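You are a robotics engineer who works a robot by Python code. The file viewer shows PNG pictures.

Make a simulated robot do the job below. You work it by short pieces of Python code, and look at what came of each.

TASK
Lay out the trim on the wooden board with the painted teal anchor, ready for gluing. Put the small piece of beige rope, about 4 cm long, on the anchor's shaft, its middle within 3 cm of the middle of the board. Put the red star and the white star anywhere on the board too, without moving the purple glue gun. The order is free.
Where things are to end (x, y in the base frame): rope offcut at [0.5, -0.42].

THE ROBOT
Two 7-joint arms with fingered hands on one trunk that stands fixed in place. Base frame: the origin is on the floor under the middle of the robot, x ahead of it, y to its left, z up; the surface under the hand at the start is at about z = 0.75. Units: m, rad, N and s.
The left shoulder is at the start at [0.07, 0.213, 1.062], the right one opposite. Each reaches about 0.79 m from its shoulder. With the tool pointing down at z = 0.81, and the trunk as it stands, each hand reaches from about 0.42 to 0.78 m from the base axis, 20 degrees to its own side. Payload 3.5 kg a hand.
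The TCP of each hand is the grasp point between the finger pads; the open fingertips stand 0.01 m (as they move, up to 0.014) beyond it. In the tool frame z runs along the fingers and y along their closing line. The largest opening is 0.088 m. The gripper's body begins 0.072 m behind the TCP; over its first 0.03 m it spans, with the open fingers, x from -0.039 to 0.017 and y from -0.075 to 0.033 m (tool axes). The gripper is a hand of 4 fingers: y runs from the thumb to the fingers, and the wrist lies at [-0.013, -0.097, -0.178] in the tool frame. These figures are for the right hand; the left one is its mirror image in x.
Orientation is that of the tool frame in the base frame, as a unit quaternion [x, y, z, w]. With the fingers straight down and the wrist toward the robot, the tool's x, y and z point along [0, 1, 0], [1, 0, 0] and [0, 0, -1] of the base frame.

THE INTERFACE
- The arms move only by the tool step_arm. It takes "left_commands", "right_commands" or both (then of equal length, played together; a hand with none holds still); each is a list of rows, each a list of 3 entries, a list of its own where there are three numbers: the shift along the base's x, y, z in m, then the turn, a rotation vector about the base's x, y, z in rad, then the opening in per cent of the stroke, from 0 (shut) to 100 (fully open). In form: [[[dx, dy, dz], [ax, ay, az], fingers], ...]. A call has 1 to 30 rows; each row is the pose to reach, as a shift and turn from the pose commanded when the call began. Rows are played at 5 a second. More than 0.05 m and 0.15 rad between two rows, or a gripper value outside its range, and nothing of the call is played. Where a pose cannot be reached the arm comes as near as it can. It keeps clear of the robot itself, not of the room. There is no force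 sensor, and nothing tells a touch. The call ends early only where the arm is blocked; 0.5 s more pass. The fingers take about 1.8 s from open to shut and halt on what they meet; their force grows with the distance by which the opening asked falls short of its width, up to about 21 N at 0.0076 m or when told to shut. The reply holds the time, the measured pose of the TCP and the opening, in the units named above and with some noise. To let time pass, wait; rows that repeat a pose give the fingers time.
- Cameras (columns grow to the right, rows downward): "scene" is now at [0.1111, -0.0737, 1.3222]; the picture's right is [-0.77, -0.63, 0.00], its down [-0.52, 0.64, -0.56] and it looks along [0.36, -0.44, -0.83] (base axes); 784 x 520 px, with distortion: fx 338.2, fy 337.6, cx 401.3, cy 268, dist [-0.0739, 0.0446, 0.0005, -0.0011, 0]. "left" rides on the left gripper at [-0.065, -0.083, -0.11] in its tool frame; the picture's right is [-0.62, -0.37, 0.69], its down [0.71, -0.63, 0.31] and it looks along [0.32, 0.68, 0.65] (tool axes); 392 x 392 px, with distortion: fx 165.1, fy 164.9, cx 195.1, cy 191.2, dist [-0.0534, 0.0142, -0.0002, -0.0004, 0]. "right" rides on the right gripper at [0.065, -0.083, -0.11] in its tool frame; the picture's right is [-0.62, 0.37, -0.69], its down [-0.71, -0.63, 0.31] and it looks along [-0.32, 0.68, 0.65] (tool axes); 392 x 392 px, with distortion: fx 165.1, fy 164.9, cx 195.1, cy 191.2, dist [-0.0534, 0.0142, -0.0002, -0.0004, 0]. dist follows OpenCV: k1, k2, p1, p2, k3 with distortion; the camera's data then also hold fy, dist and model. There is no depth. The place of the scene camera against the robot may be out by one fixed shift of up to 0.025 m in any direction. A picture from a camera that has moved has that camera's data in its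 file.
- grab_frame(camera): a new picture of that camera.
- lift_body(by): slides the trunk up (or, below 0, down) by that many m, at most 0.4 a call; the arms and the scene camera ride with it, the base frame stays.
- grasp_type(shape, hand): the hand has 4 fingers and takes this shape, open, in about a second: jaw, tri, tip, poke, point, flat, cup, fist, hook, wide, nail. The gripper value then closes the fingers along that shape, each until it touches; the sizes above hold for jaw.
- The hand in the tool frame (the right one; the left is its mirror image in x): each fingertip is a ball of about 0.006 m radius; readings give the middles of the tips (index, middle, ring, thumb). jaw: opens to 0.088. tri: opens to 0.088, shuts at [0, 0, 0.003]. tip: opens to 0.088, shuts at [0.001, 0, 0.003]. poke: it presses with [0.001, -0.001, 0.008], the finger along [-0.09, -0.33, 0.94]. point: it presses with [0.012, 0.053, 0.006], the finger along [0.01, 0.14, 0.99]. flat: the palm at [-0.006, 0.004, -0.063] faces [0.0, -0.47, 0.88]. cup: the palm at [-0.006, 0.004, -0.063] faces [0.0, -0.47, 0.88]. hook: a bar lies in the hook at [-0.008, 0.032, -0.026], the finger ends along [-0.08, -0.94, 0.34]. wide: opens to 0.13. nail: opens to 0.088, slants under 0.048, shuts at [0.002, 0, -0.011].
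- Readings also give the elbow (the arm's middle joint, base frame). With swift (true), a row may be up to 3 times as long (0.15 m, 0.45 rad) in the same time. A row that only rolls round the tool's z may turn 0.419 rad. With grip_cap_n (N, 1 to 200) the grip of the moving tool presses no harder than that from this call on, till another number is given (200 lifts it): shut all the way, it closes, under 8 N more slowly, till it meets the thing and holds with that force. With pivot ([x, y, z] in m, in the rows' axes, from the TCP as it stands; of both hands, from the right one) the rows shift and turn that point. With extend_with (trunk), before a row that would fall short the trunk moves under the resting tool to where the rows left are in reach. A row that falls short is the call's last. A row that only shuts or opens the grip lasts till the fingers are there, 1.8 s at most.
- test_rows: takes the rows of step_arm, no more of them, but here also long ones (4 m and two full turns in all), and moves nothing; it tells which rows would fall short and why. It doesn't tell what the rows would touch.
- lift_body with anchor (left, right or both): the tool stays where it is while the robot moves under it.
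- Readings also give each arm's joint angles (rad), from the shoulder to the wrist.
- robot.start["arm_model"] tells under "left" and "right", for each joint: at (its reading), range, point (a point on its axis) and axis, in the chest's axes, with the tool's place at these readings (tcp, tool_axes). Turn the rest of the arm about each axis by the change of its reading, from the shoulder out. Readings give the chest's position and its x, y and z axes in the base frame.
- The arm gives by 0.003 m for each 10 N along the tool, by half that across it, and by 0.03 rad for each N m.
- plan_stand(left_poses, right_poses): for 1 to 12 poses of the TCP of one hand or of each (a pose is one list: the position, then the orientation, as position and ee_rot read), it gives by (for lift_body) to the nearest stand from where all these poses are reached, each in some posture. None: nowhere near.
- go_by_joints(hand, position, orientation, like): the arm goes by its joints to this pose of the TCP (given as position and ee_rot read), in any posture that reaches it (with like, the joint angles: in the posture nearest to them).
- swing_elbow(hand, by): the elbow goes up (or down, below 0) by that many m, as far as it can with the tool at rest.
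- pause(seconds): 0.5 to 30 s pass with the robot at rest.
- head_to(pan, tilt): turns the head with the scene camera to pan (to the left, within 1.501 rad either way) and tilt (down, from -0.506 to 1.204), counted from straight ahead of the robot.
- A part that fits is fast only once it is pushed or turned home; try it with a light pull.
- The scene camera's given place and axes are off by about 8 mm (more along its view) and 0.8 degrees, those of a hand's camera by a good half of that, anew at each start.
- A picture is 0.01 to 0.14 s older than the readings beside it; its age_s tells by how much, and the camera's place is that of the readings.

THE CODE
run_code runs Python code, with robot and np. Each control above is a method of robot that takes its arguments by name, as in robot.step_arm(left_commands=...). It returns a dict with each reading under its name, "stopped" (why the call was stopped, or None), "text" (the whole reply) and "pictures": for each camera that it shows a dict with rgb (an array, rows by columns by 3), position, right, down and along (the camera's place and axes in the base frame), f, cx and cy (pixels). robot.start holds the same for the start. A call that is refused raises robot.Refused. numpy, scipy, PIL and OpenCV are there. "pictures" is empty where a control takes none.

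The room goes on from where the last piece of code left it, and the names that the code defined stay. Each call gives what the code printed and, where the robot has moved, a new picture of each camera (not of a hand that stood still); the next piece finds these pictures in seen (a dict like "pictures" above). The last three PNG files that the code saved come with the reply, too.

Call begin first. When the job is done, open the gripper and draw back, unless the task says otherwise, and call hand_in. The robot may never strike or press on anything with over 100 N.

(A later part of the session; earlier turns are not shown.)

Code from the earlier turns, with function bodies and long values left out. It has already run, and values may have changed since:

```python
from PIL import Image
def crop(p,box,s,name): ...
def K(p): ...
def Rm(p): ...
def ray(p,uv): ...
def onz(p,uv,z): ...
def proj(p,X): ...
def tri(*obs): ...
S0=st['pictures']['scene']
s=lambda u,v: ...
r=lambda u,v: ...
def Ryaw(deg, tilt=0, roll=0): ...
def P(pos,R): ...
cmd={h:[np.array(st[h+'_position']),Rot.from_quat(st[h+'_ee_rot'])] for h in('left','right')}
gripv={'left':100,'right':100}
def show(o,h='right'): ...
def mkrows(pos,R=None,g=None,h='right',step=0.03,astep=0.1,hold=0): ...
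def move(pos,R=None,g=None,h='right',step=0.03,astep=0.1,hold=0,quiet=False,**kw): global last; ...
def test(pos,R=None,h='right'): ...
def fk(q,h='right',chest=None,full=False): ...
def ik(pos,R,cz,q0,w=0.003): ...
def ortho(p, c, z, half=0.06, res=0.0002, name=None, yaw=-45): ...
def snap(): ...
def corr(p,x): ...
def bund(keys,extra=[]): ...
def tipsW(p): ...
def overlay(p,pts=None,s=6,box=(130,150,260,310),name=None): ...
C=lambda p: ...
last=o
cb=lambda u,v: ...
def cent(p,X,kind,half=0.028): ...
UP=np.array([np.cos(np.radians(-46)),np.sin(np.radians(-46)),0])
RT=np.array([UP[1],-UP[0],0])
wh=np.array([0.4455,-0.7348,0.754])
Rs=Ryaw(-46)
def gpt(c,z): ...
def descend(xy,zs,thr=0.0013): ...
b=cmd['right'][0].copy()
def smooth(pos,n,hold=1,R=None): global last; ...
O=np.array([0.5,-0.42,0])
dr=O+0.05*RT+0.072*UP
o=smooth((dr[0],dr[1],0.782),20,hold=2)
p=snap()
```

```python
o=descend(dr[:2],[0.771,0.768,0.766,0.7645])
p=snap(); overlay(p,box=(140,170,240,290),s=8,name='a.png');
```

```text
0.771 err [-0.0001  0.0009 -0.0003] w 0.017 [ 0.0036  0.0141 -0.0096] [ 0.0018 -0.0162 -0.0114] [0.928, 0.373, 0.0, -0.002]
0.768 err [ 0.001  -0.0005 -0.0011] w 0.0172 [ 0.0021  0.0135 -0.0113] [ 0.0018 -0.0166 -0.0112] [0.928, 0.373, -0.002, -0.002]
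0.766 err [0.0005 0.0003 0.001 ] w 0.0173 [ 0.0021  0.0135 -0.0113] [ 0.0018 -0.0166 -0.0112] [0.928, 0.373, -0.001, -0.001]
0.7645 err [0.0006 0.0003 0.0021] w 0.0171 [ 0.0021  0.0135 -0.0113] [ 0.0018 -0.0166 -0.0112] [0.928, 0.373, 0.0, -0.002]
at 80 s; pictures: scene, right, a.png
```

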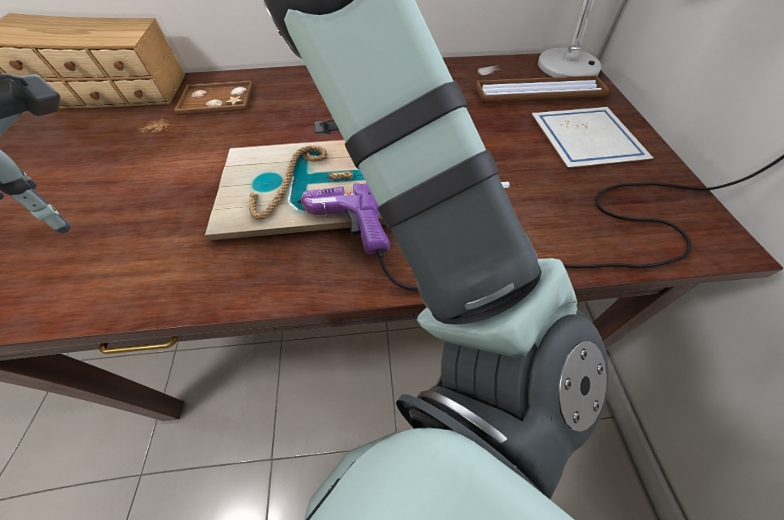

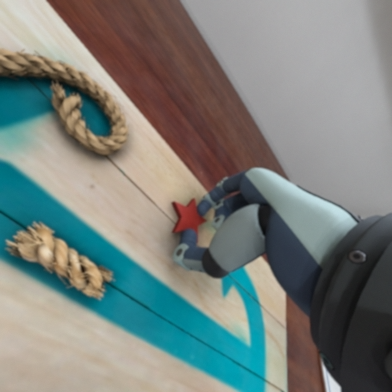

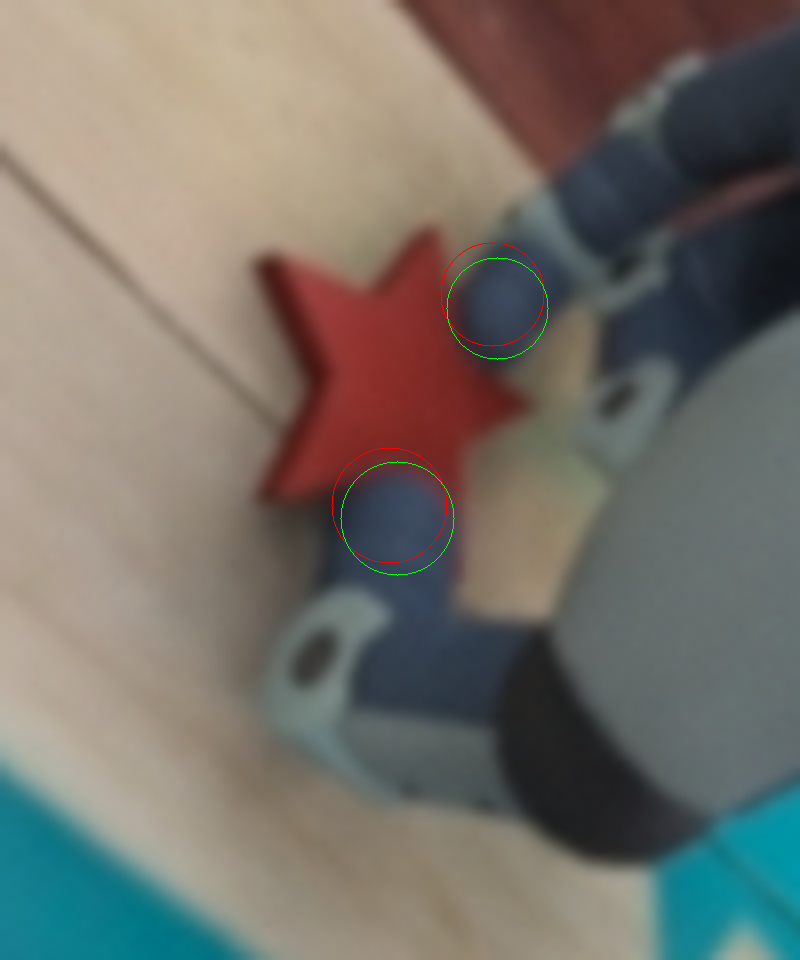

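```python
o=move((dr[0],dr[1],0.7675),hold=1)
o=move((dr[0],dr[1],0.7675),g=30,hold=1)
o=move((dr[0],dr[1],0.7675),g=48,hold=1)
o=move((dr[0],dr[1],0.782),step=0.004)
o=move((dr[0],dr[1],0.815),step=0.012,hold=2); p=snap()
crop(p,(0,0,392,392),2.5,'b.png')
test(gpt(wh,0.80),Rs)
```

```text
t 81.0 stop None pos [0.5141, -0.5061, 0.7672] err [ 0.0001  0.0004 -0.0003] rerr [ 0.0022  0.0052 -0.0036] w 0.017 q [2.354, 0.14, -0.682, 1.698, -0.183, -0.082, 0.41] elb [0.2922, -0.2697, 1.1387] chest [0.0036, -0.0023, 0.9512]
t 82.7 stop None pos [0.5142, -0.5061, 0.7671] err [ 0.0002  0.0004 -0.0004] rerr [ 0.0022  0.0052 -0.0036] w 0.0262 q [2.354, 0.14, -0.682, 1.698, -0.183, -0.082, 0.41] elb [0.2922, -0.2697, 1.1387] chest [0.0036, -0.0023, 0.9512]
t 83.7 stop None pos [0.5142, -0.5061, 0.7671] err [ 0.0002  0.0004 -0.0004] rerr [ 0.0022  0.0052 -0.0036] w 0.0411 q [2.354, 0.14, -0.682, 1.698, -0.183, -0.082, 0.41] elb [0.2922, -0.2697, 1.1387] chest [0.0036, -0.0023, 0.9512]
t 84.9 stop None pos [0.5145, -0.5069, 0.7815] err [ 0.0005 -0.0004 -0.0005] rerr [ 0.0048  0.0041 -0.0036] w 0.0411 q [2.384, 0.131, -0.693, 1.693, -0.188, -0.117, 0.403] elb [0.2861, -0.2672, 1.1438] chest [0.0035, -0.0023, 0.9512]
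t 86.1 stop None pos [0.5132, -0.5063, 0.8156] err [-0.0008  0.0002  0.0006] rerr [ 0.0011  0.0026 -0.0036] w 0.0411 q [2.454, 0.106, -0.716, 1.688, -0.197, -0.195, 0.389] elb [0.2702, -0.2665, 1.1637] chest [0.0036, -0.0023, 0.9512]
every row is in reach
right fingertips at the last pose, as now bent (base frame): [[0.461, -0.758, 0.81], [0.435, -0.741, 0.84], [0.423, -0.749, 0.846], [0.423, -0.719, 0.811]]
at 86 s; pictures: scene, right, b.png
```

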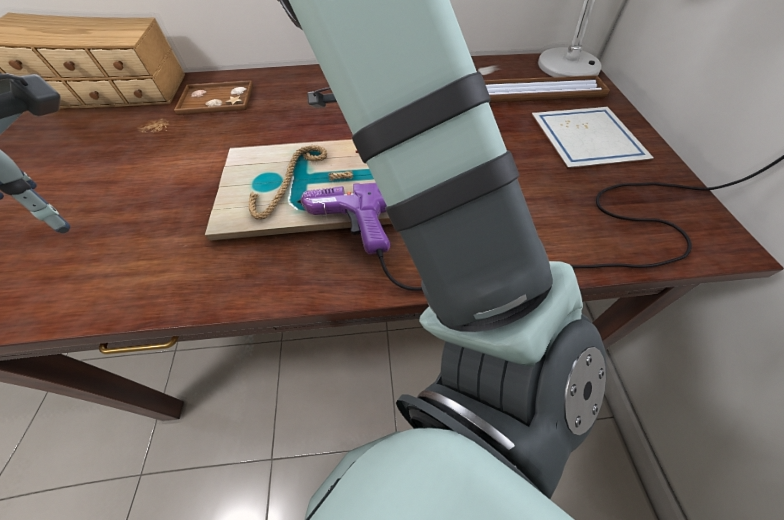

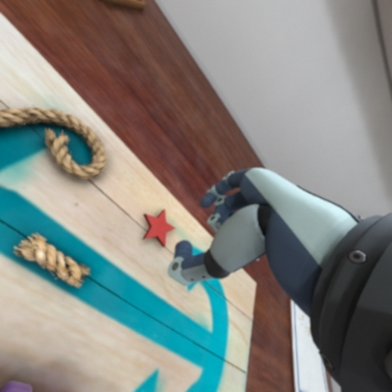

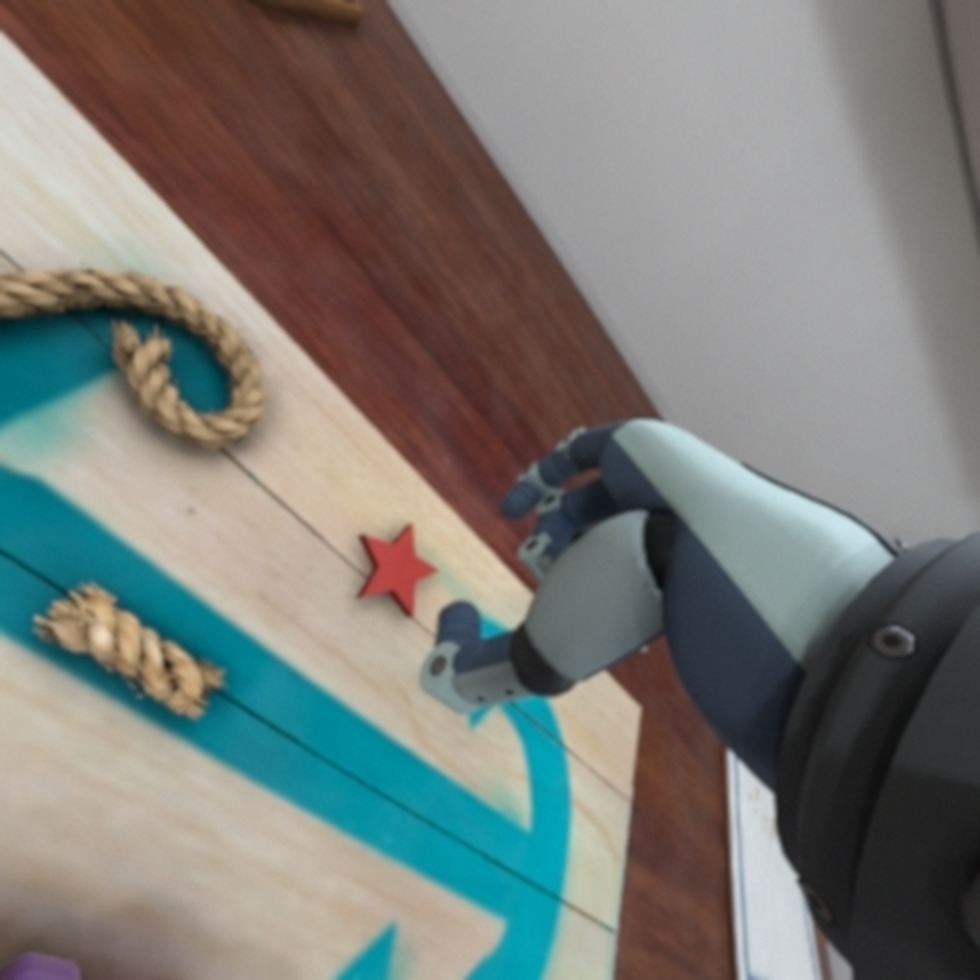

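```python
o=move(gpt(wh,0.805),Rs,step=0.025,hold=2); p=snap(); print(cent(p,wh,'w')[0])
o=move(gpt(wh,0.775),Rs,step=0.01,hold=1)
o=move(gpt(wh,0.757),Rs,step=0.005,hold=3); p=snap(); T=tipsW(p); print(T, (T[0]+T[3])/2-wh)
below=[np.r_[T[i][:2],0.754] for i in(0,3)]
overlay(p,pts=below,box=(140,170,240,290),s=8,name='a.png');
```

```text
t 88.6 stop None pos [0.4414, -0.7386, 0.8045] err [-0.0004  0.     -0.0005] rerr [ 0.0037  0.0015 -0.0036] w 0.0411 q [2.342, 0.775, -0.862, 0.927, -0.391, -0.485, 0.117] elb [0.2229, -0.4359, 1.0721] chest [0.0031, -0.0023, 0.9499]
[ 0.4453 -0.7363  0.754 ]
t 89.8 stop None pos [0.4401, -0.74, 0.7745] err [-0.0017 -0.0014 -0.0005] rerr [ 0.003   0.0034 -0.0054] w 0.0411 q [2.274, 0.805, -0.819, 0.923, -0.384, -0.431, 0.112] elb [0.2279, -0.4401, 1.058] chest [0.003, -0.0026, 0.9499]
t 91.2 stop None pos [0.4412, -0.739, 0.7559] err [-0.0006 -0.0004 -0.0011] rerr [ 0.0056  0.0022 -0.0054] w 0.0411 q [2.231, 0.817, -0.791, 0.929, -0.377, -0.394, 0.11] elb [0.2292, -0.4402, 1.049] chest [0.0031, -0.0026, 0.9499]
[[ 0.4596 -0.7579  0.7657]
 [ 0.4342 -0.7417  0.7957]
 [ 0.4222 -0.7492  0.8019]
 [ 0.4225 -0.7196  0.7666]] [-0.0044 -0.0039  0.0122]
at 91 s; pictures: scene, right, a.png
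```

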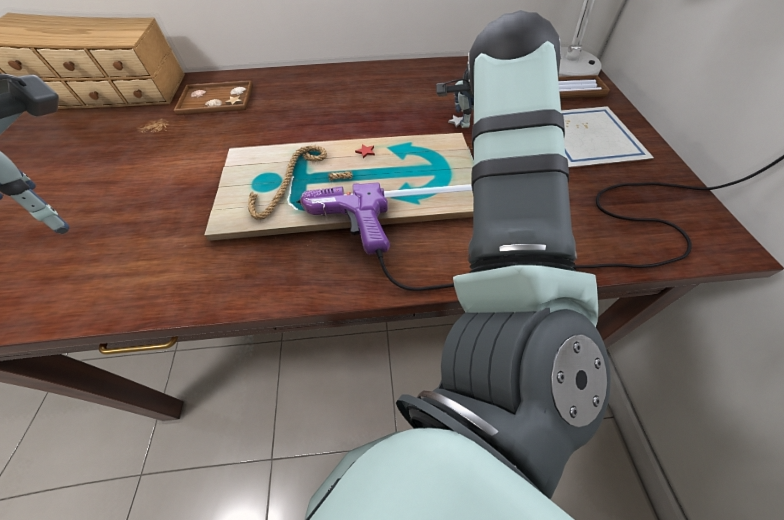

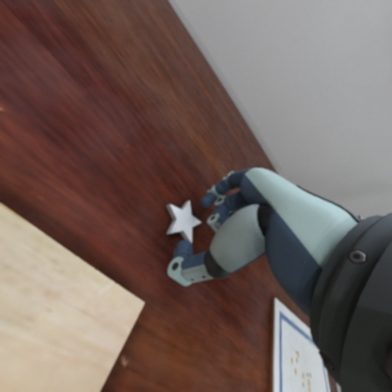

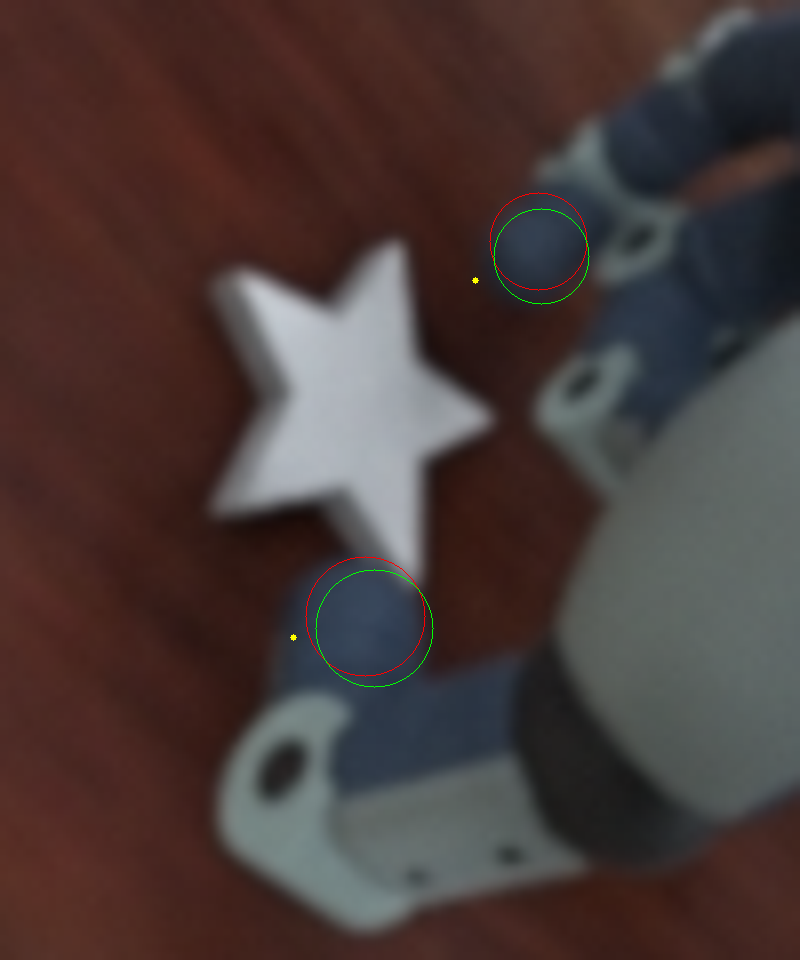

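```python
xy=gpt(wh,0)[:2]+[0.0007,0.0005]
o=descend(xy,[0.750,0.747,0.7455,0.7443])
p=snap(); i1=overlay(p,box=(140,170,240,290),s=7)
o=move(cmd['right'][0],g=0,hold=3,grip_cap_n=5); print(o['right_fingertips'])
p=snap(); i2=overlay(p,box=(140,170,240,290),s=7)
Image.fromarray(np.hstack([i1,i2])).save('a.png')
```

```text
0.75 err [-0.0005  0.0004 -0.0009] w 0.0411 [ 0.0003  0.0263 -0.0099] [-0.0001 -0.027  -0.0106] [0.928, 0.372, -0.001, -0.003]
0.747 err [-0.0007  0.     -0.0001] w 0.0411 [ 0.0003  0.0263 -0.0099] [-0.0001 -0.027  -0.0106] [0.928, 0.372, -0.001, -0.002]
0.7455 err [-0.0001  0.0005  0.0008] w 0.0413 [ 0.0008  0.0268 -0.0108] [-0.0001 -0.027  -0.0106] [0.928, 0.374, 0.0, -0.002]
0.7443 err [-0.      0.0003  0.0016] w 0.0416 [ 0.0008  0.0268 -0.0108] [ 0.0009 -0.0278 -0.0106] [0.928, 0.372, -0.001, -0.002]
t 95.2 stop None pos [0.4433, -0.7385, 0.7452] err [ 0.0008 -0.0004  0.0009] rerr [ 0.0019  0.0007 -0.0054] w 0.0201 q [2.197, 0.827, -0.766, 0.923, -0.372, -0.374, 0.112] elb [0.2318, -0.4473, 1.0432] chest [0.0029, -0.0023, 0.9499]
[[0.0032, 0.0132, -0.0115], [-0.0068, -0.0031, -0.0398], [-0.0207, -0.006, -0.046], [0.0022, -0.0163, -0.0103]]
at 95 s; pictures: scene, right, a.png
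```

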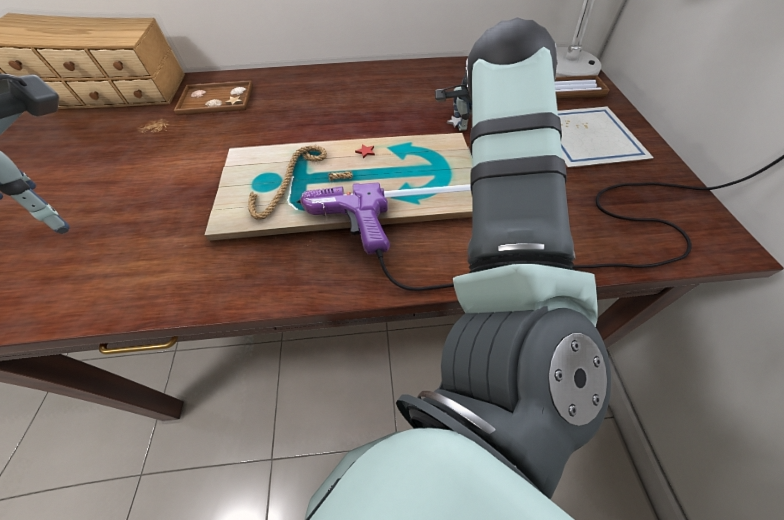

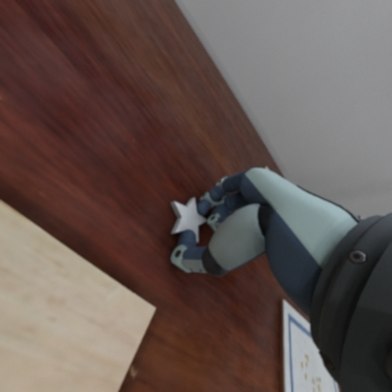

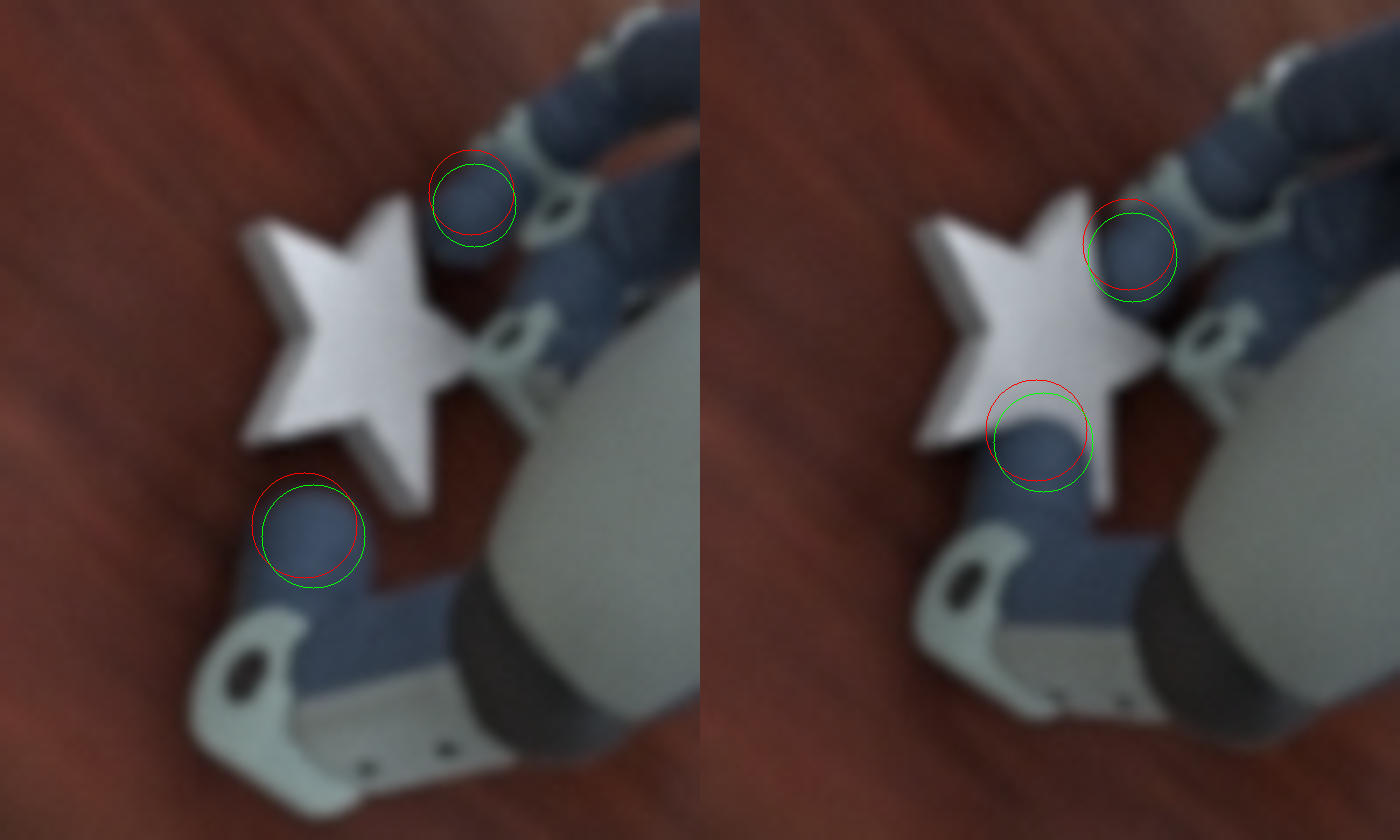

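```python
b=cmd['right'][0].copy()
o=move(b+[0,0,0.010],step=0.003,hold=1)
o=move(b+[0,0,0.039],step=0.006,hold=2); print(o['right_fingertips'])
p=snap(); overlay(p,box=(140,170,240,290),s=8,name='a.png');
```

```text
t 96.5 stop None pos [0.4434, -0.7395, 0.7543] err [ 0.0009 -0.0014  0.    ] rerr [ 0.0037  0.0015 -0.001 ] w 0.0165 q [2.224, 0.82, -0.784, 0.925, -0.374, -0.393, 0.11] elb [0.2308, -0.4399, 1.0467] chest [0.0031, -0.0027, 0.9499]
t 98.0 stop None pos [0.4439, -0.7393, 0.7844] err [ 0.0014 -0.0012  0.0011] rerr [ 0.003   0.0034 -0.0036] w 0.0165 q [2.293, 0.796, -0.824, 0.923, -0.377, -0.45, 0.11] elb [0.2256, -0.4366, 1.0628] chest [0.0031, -0.0027, 0.9499]
[[0.0018, 0.0132, -0.0098], [-0.0066, -0.0015, -0.0478], [-0.0212, -0.0032, -0.0543], [0.0013, -0.0169, -0.0116]]
at 98 s; pictures: scene, right, a.png
```

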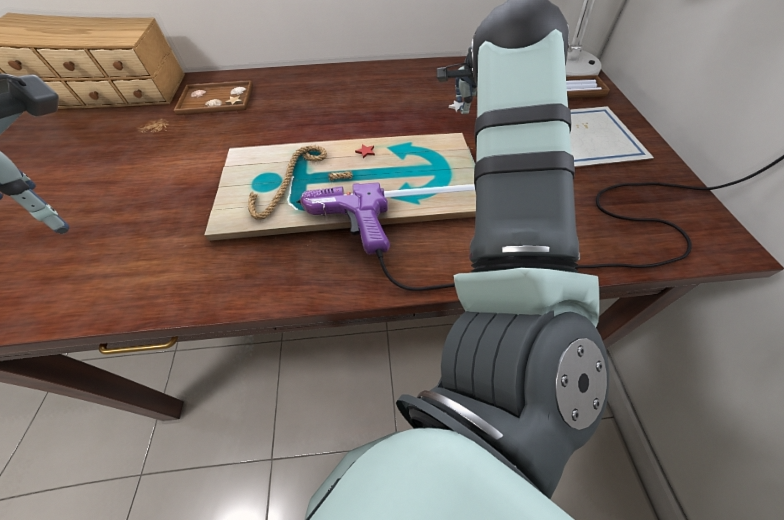

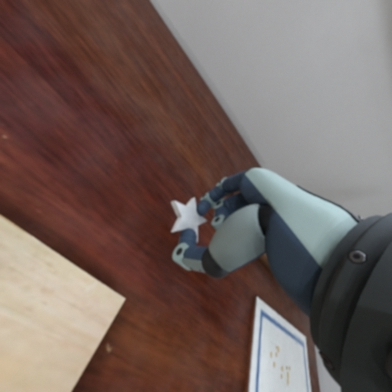

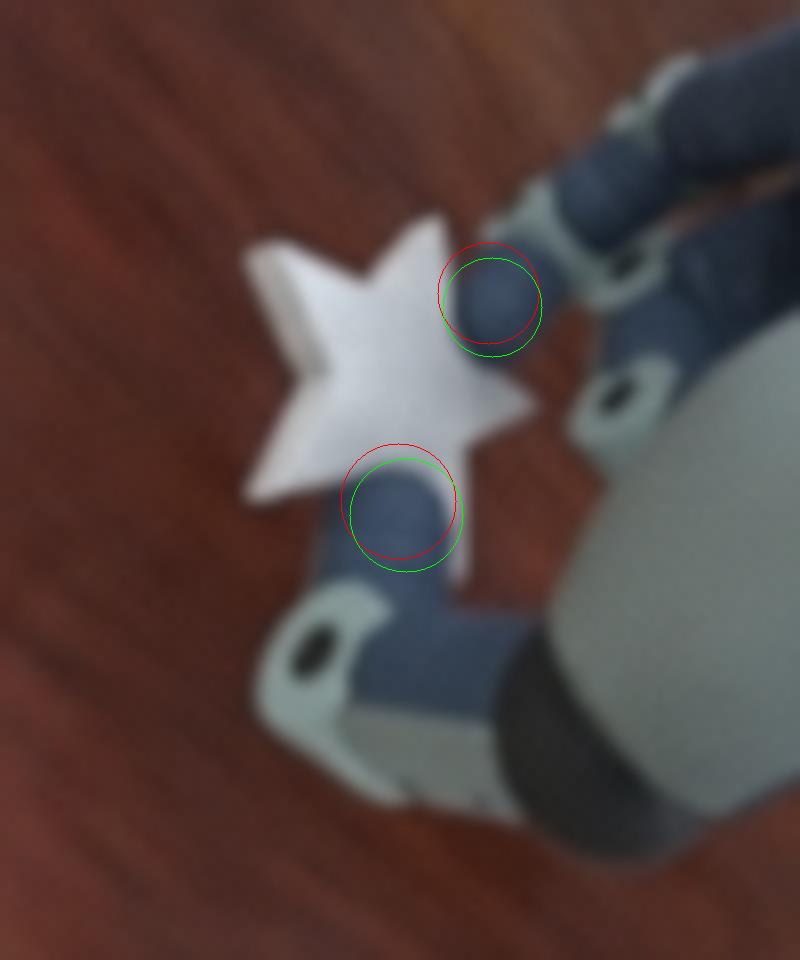

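```python
dw=O+0.205*RT+0.072*UP; print(dw)
o=smooth((dw[0],dw[1],0.783),18,hold=1)
o=descend(dw[:2],[0.772,0.769,0.7675,0.7662])
p=snap(); overlay(p,box=(140,170,240,290),s=8,name='a.png');
```

```text
[ 0.4026 -0.6142  0.    ]
t 102.0 stop None pos [0.4022, -0.615, 0.7829] err [-0.0004 -0.0008 -0.0001] rerr [ 0.003   0.0034 -0.0036] w 0.0165 q [2.512, 0.396, -0.988, 1.728, -0.38, -0.058, 0.07] elb [0.2402, -0.3476, 1.1549] chest [0.002, -0.0023, 0.9498]
0.772 err [-0.0014 -0.0005  0.0006] w 0.0165 [ 0.0018  0.0132 -0.0098] [ 0.0013 -0.0169 -0.0116] [0.928, 0.373, -0.002, -0.003]
0.769 err [ 0.0003 -0.      0.0005] w 0.0165 [ 0.0018  0.0132 -0.0098] [ 0.0013 -0.0169 -0.0116] [0.928, 0.373, -0.001, -0.002]
0.7675 err [-0.0009 -0.0009  0.0008] w 0.0165 [ 0.0018  0.0132 -0.0098] [ 0.0013 -0.0169 -0.0116] [0.928, 0.373, -0.001, -0.002]
0.7662 err [0.0008 0.001  0.0016] w 0.0166 [ 0.0018  0.0132 -0.0098] [ 0.0014 -0.0173 -0.0115] [0.928, 0.373, -0.001, -0.002]
at 105 s; pictures: scene, right, a.png
```

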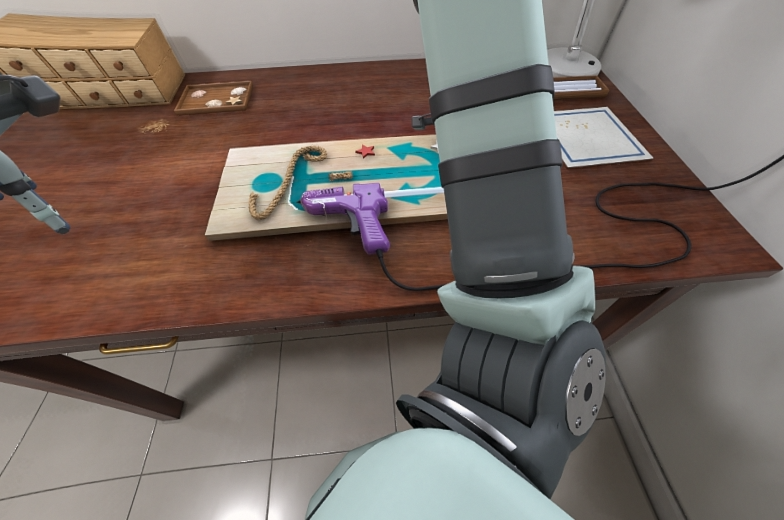

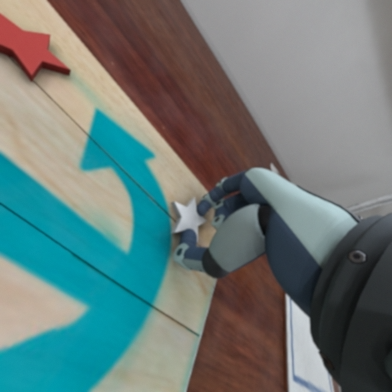

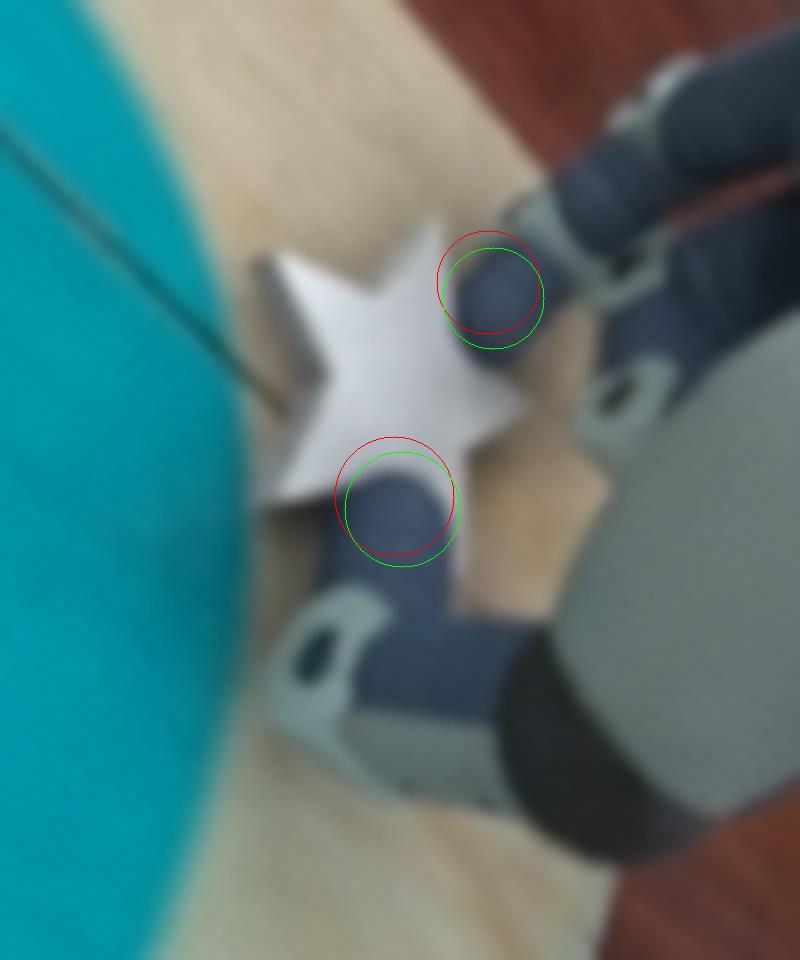

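```python
o=move((dw[0],dw[1],0.7677),hold=1)
o=move((dw[0],dw[1],0.7677),g=30,hold=1)
o=move((dw[0],dw[1],0.7677),g=48,hold=1)
o=move((dw[0],dw[1],0.783),step=0.004)
o=move((dw[0],dw[1],0.84),step=0.015,hold=2); pF1=snap()
o=move((0.42,-0.50,0.94),g=100,hold=2); pF2=snap()
Image.fromarray(ortho(C(pF2),(0.495,-0.424),0.772,0.29,res=0.0005,yaw=-46)[250:900]).save('a.png')
crop(pF1,(0,0,392,392),2.5,'b.png')
```

```text
t 105.7 stop None pos [0.4018, -0.614, 0.7683] err [-0.0008  0.0002  0.0006] rerr [ 0.0048  0.0041 -0.0036] w 0.0166 q [2.482, 0.419, -0.97, 1.73, -0.375, -0.021, 0.066] elb [0.2434, -0.3545, 1.1441] chest [0.002, -0.0024, 0.9498]
t 107.3 stop None pos [0.4018, -0.614, 0.7685] err [-0.0008  0.0002  0.0008] rerr [ 0.0041  0.006  -0.0036] w 0.0269 q [2.482, 0.419, -0.97, 1.73, -0.375, -0.021, 0.066] elb [0.2434, -0.3545, 1.1441] chest [0.002, -0.0024, 0.9498]
t 108.3 stop None pos [0.4018, -0.614, 0.7685] err [-0.0008  0.0002  0.0008] rerr [ 0.0041  0.006  -0.0036] w 0.0417 q [2.482, 0.419, -0.97, 1.73, -0.375, -0.021, 0.066] elb [0.2434, -0.3545, 1.1441] chest [0.002, -0.0024, 0.9498]
t 109.4 stop None pos [0.4035, -0.6147, 0.7815] err [ 0.0009 -0.0005 -0.0015] rerr [ 0.003   0.0034 -0.0036] w 0.0417 q [2.512, 0.396, -0.986, 1.728, -0.377, -0.058, 0.072] elb [0.2397, -0.3471, 1.1526] chest [0.002, -0.0023, 0.9498]
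t 110.8 stop None pos [0.4025, -0.6151, 0.8397] err [-0.0001 -0.0009 -0.0003] rerr [ 0.0041  0.006  -0.0036] w 0.0417 q [2.613, 0.323, -1.042, 1.702, -0.393, -0.202, 0.08] elb [0.2176, -0.3278, 1.1749] chest [0.002, -0.0024, 0.9498]
t 112.6 stop None pos [0.4185, -0.5002, 0.9387] err [-0.0015 -0.0002 -0.0013] rerr [ 0.0041  0.006  -0.0036] w 0.0827 q [2.789, -0.084, -0.986, 1.89, -0.386, -0.403, 0.258] elb [0.1885, -0.2152, 1.2216] chest [0.002, -0.002, 0.9503]
at 113 s; pictures: scene, right, a.png, b.png
```

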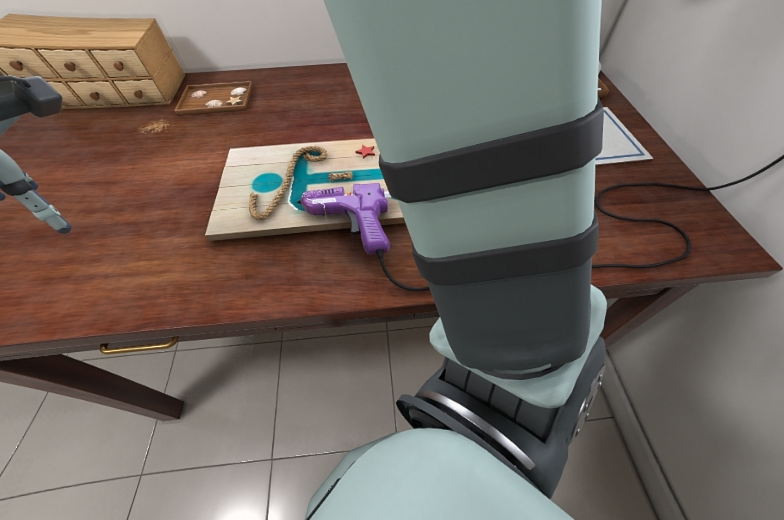

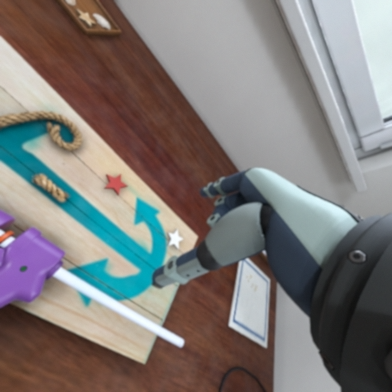

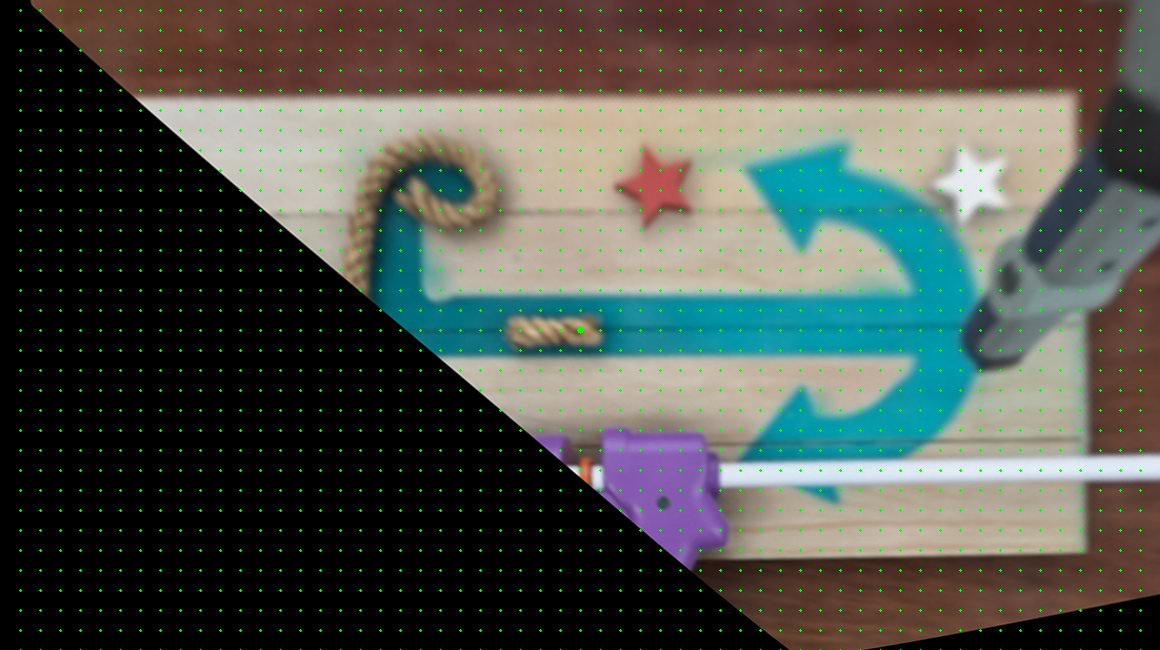

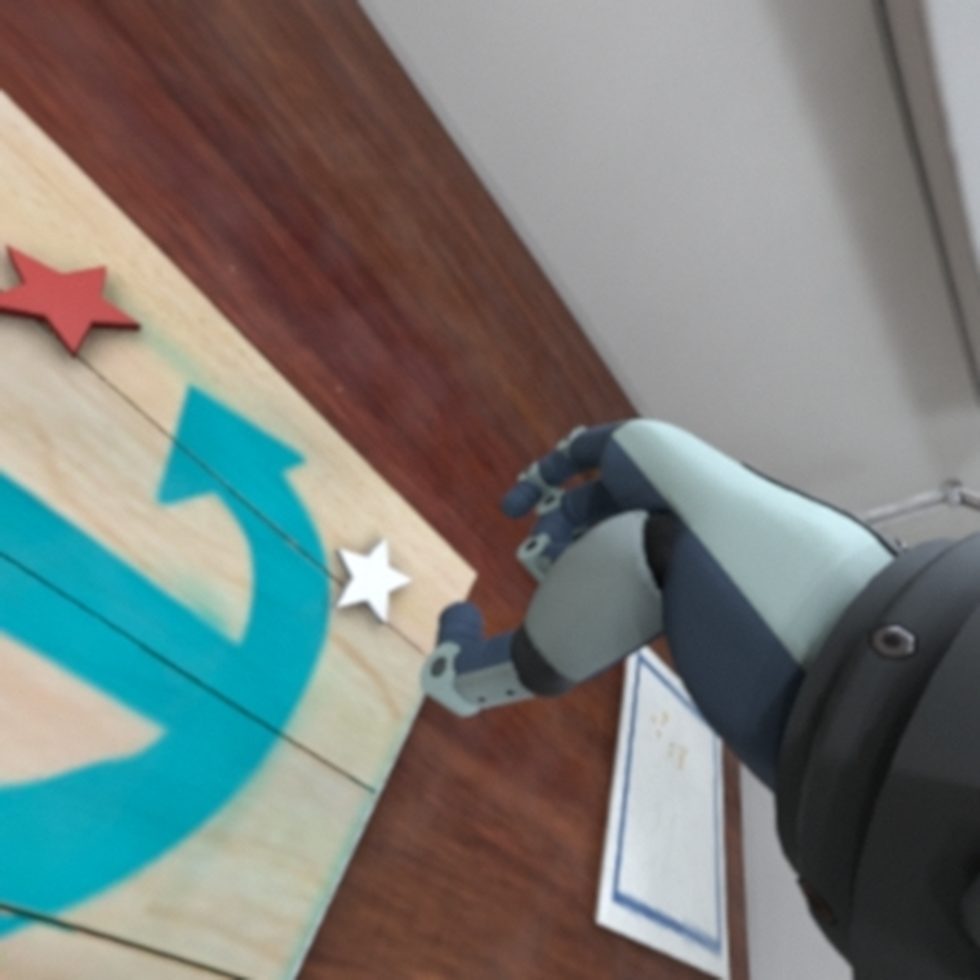

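```python
test((0.27,-0.64,0.94),Ryaw(-60))
o=move((0.27,-0.64,0.94),Ryaw(-60),hold=2)
o=robot.pause(seconds=1.5)
Sf=robot.grab_frame(camera='scene')['pictures']['scene']
a=ortho(S0,(0.52,-0.41),0.768,0.32,res=0.0006,yaw=-46)[230:900];b_=ortho(Sf,(0.52,-0.41),0.768,0.32,res=0.0006,yaw=-46)[230:900]
Image.fromarray(np.vstack([a,b_])).save('a.png')
```

```text
every row is in reach
right fingertips at the last pose, as now bent (base frame): [[0.294, -0.682, 0.938], [0.262, -0.641, 0.98], [0.249, -0.645, 0.987], [0.245, -0.597, 0.939]]
t 114.9 stop None pos [0.269, -0.6394, 0.9405] err [-0.001   0.0006  0.0005] rerr [0.0009 0.0044 0.0028] w 0.0828 q [2.742, 0.173, -1.515, 1.775, -0.641, -0.384, 0.147] elb [0.1827, -0.2921, 1.2141] chest [0.0016, -0.0024, 0.9496]
at 116 s; pictures: scene, right, a.png
```

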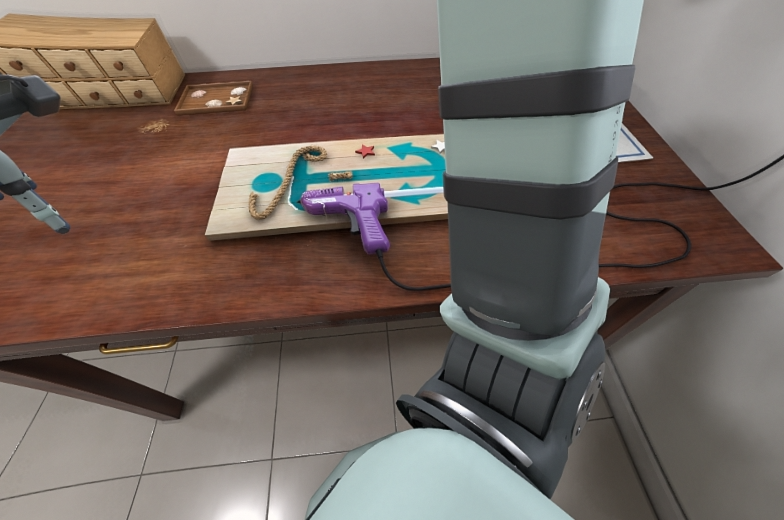

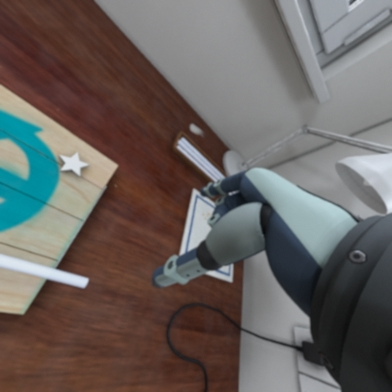

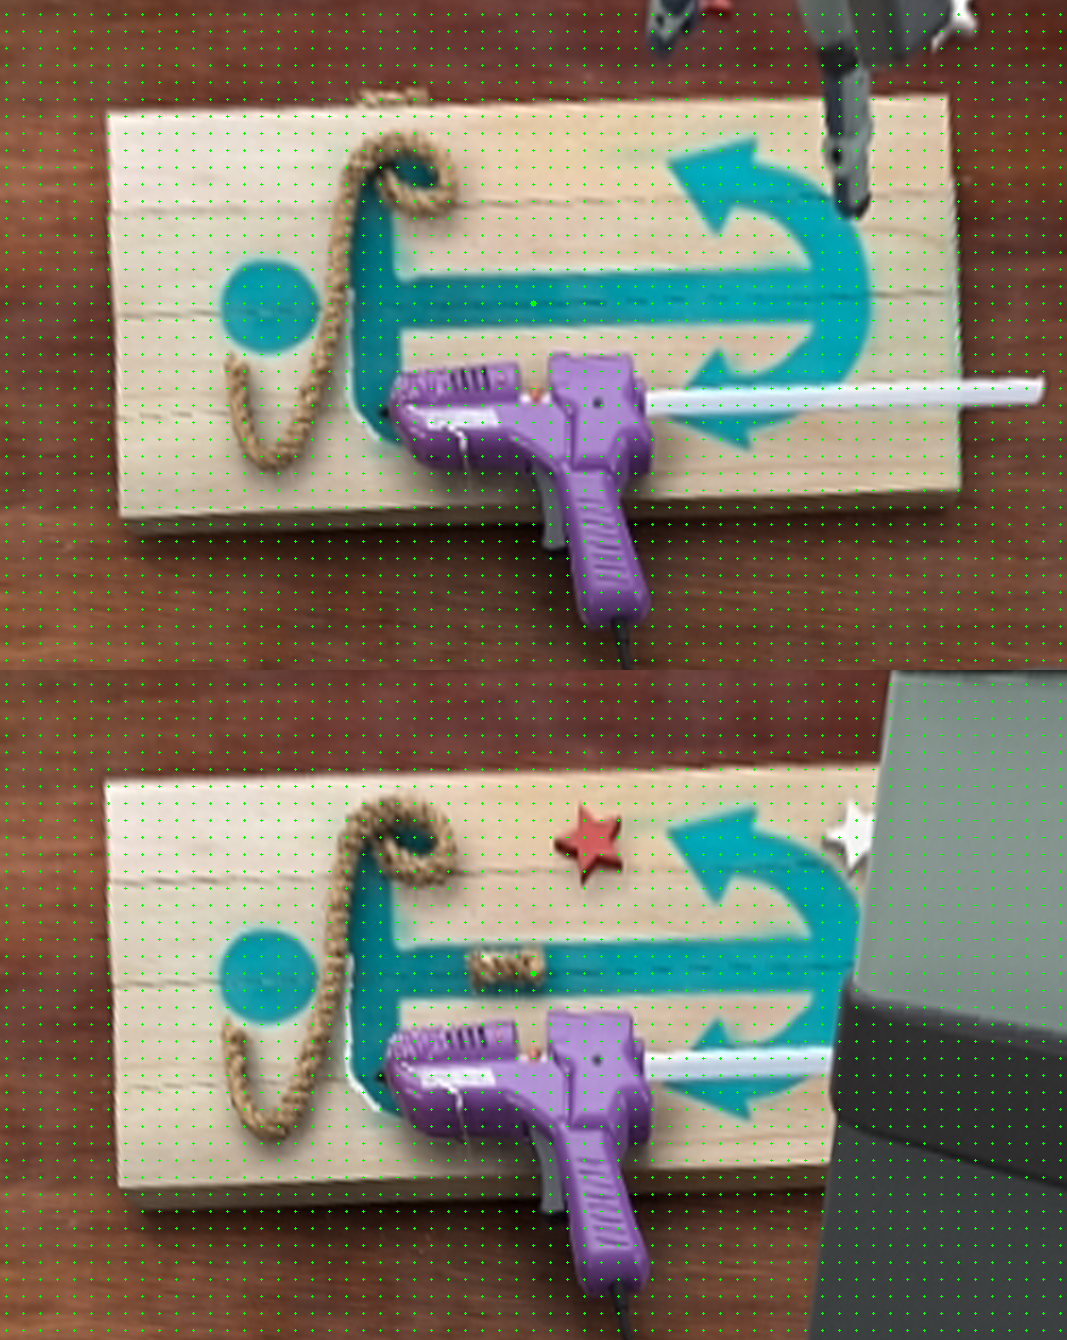

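Request:
hand_in()

```text
Handed in.
```

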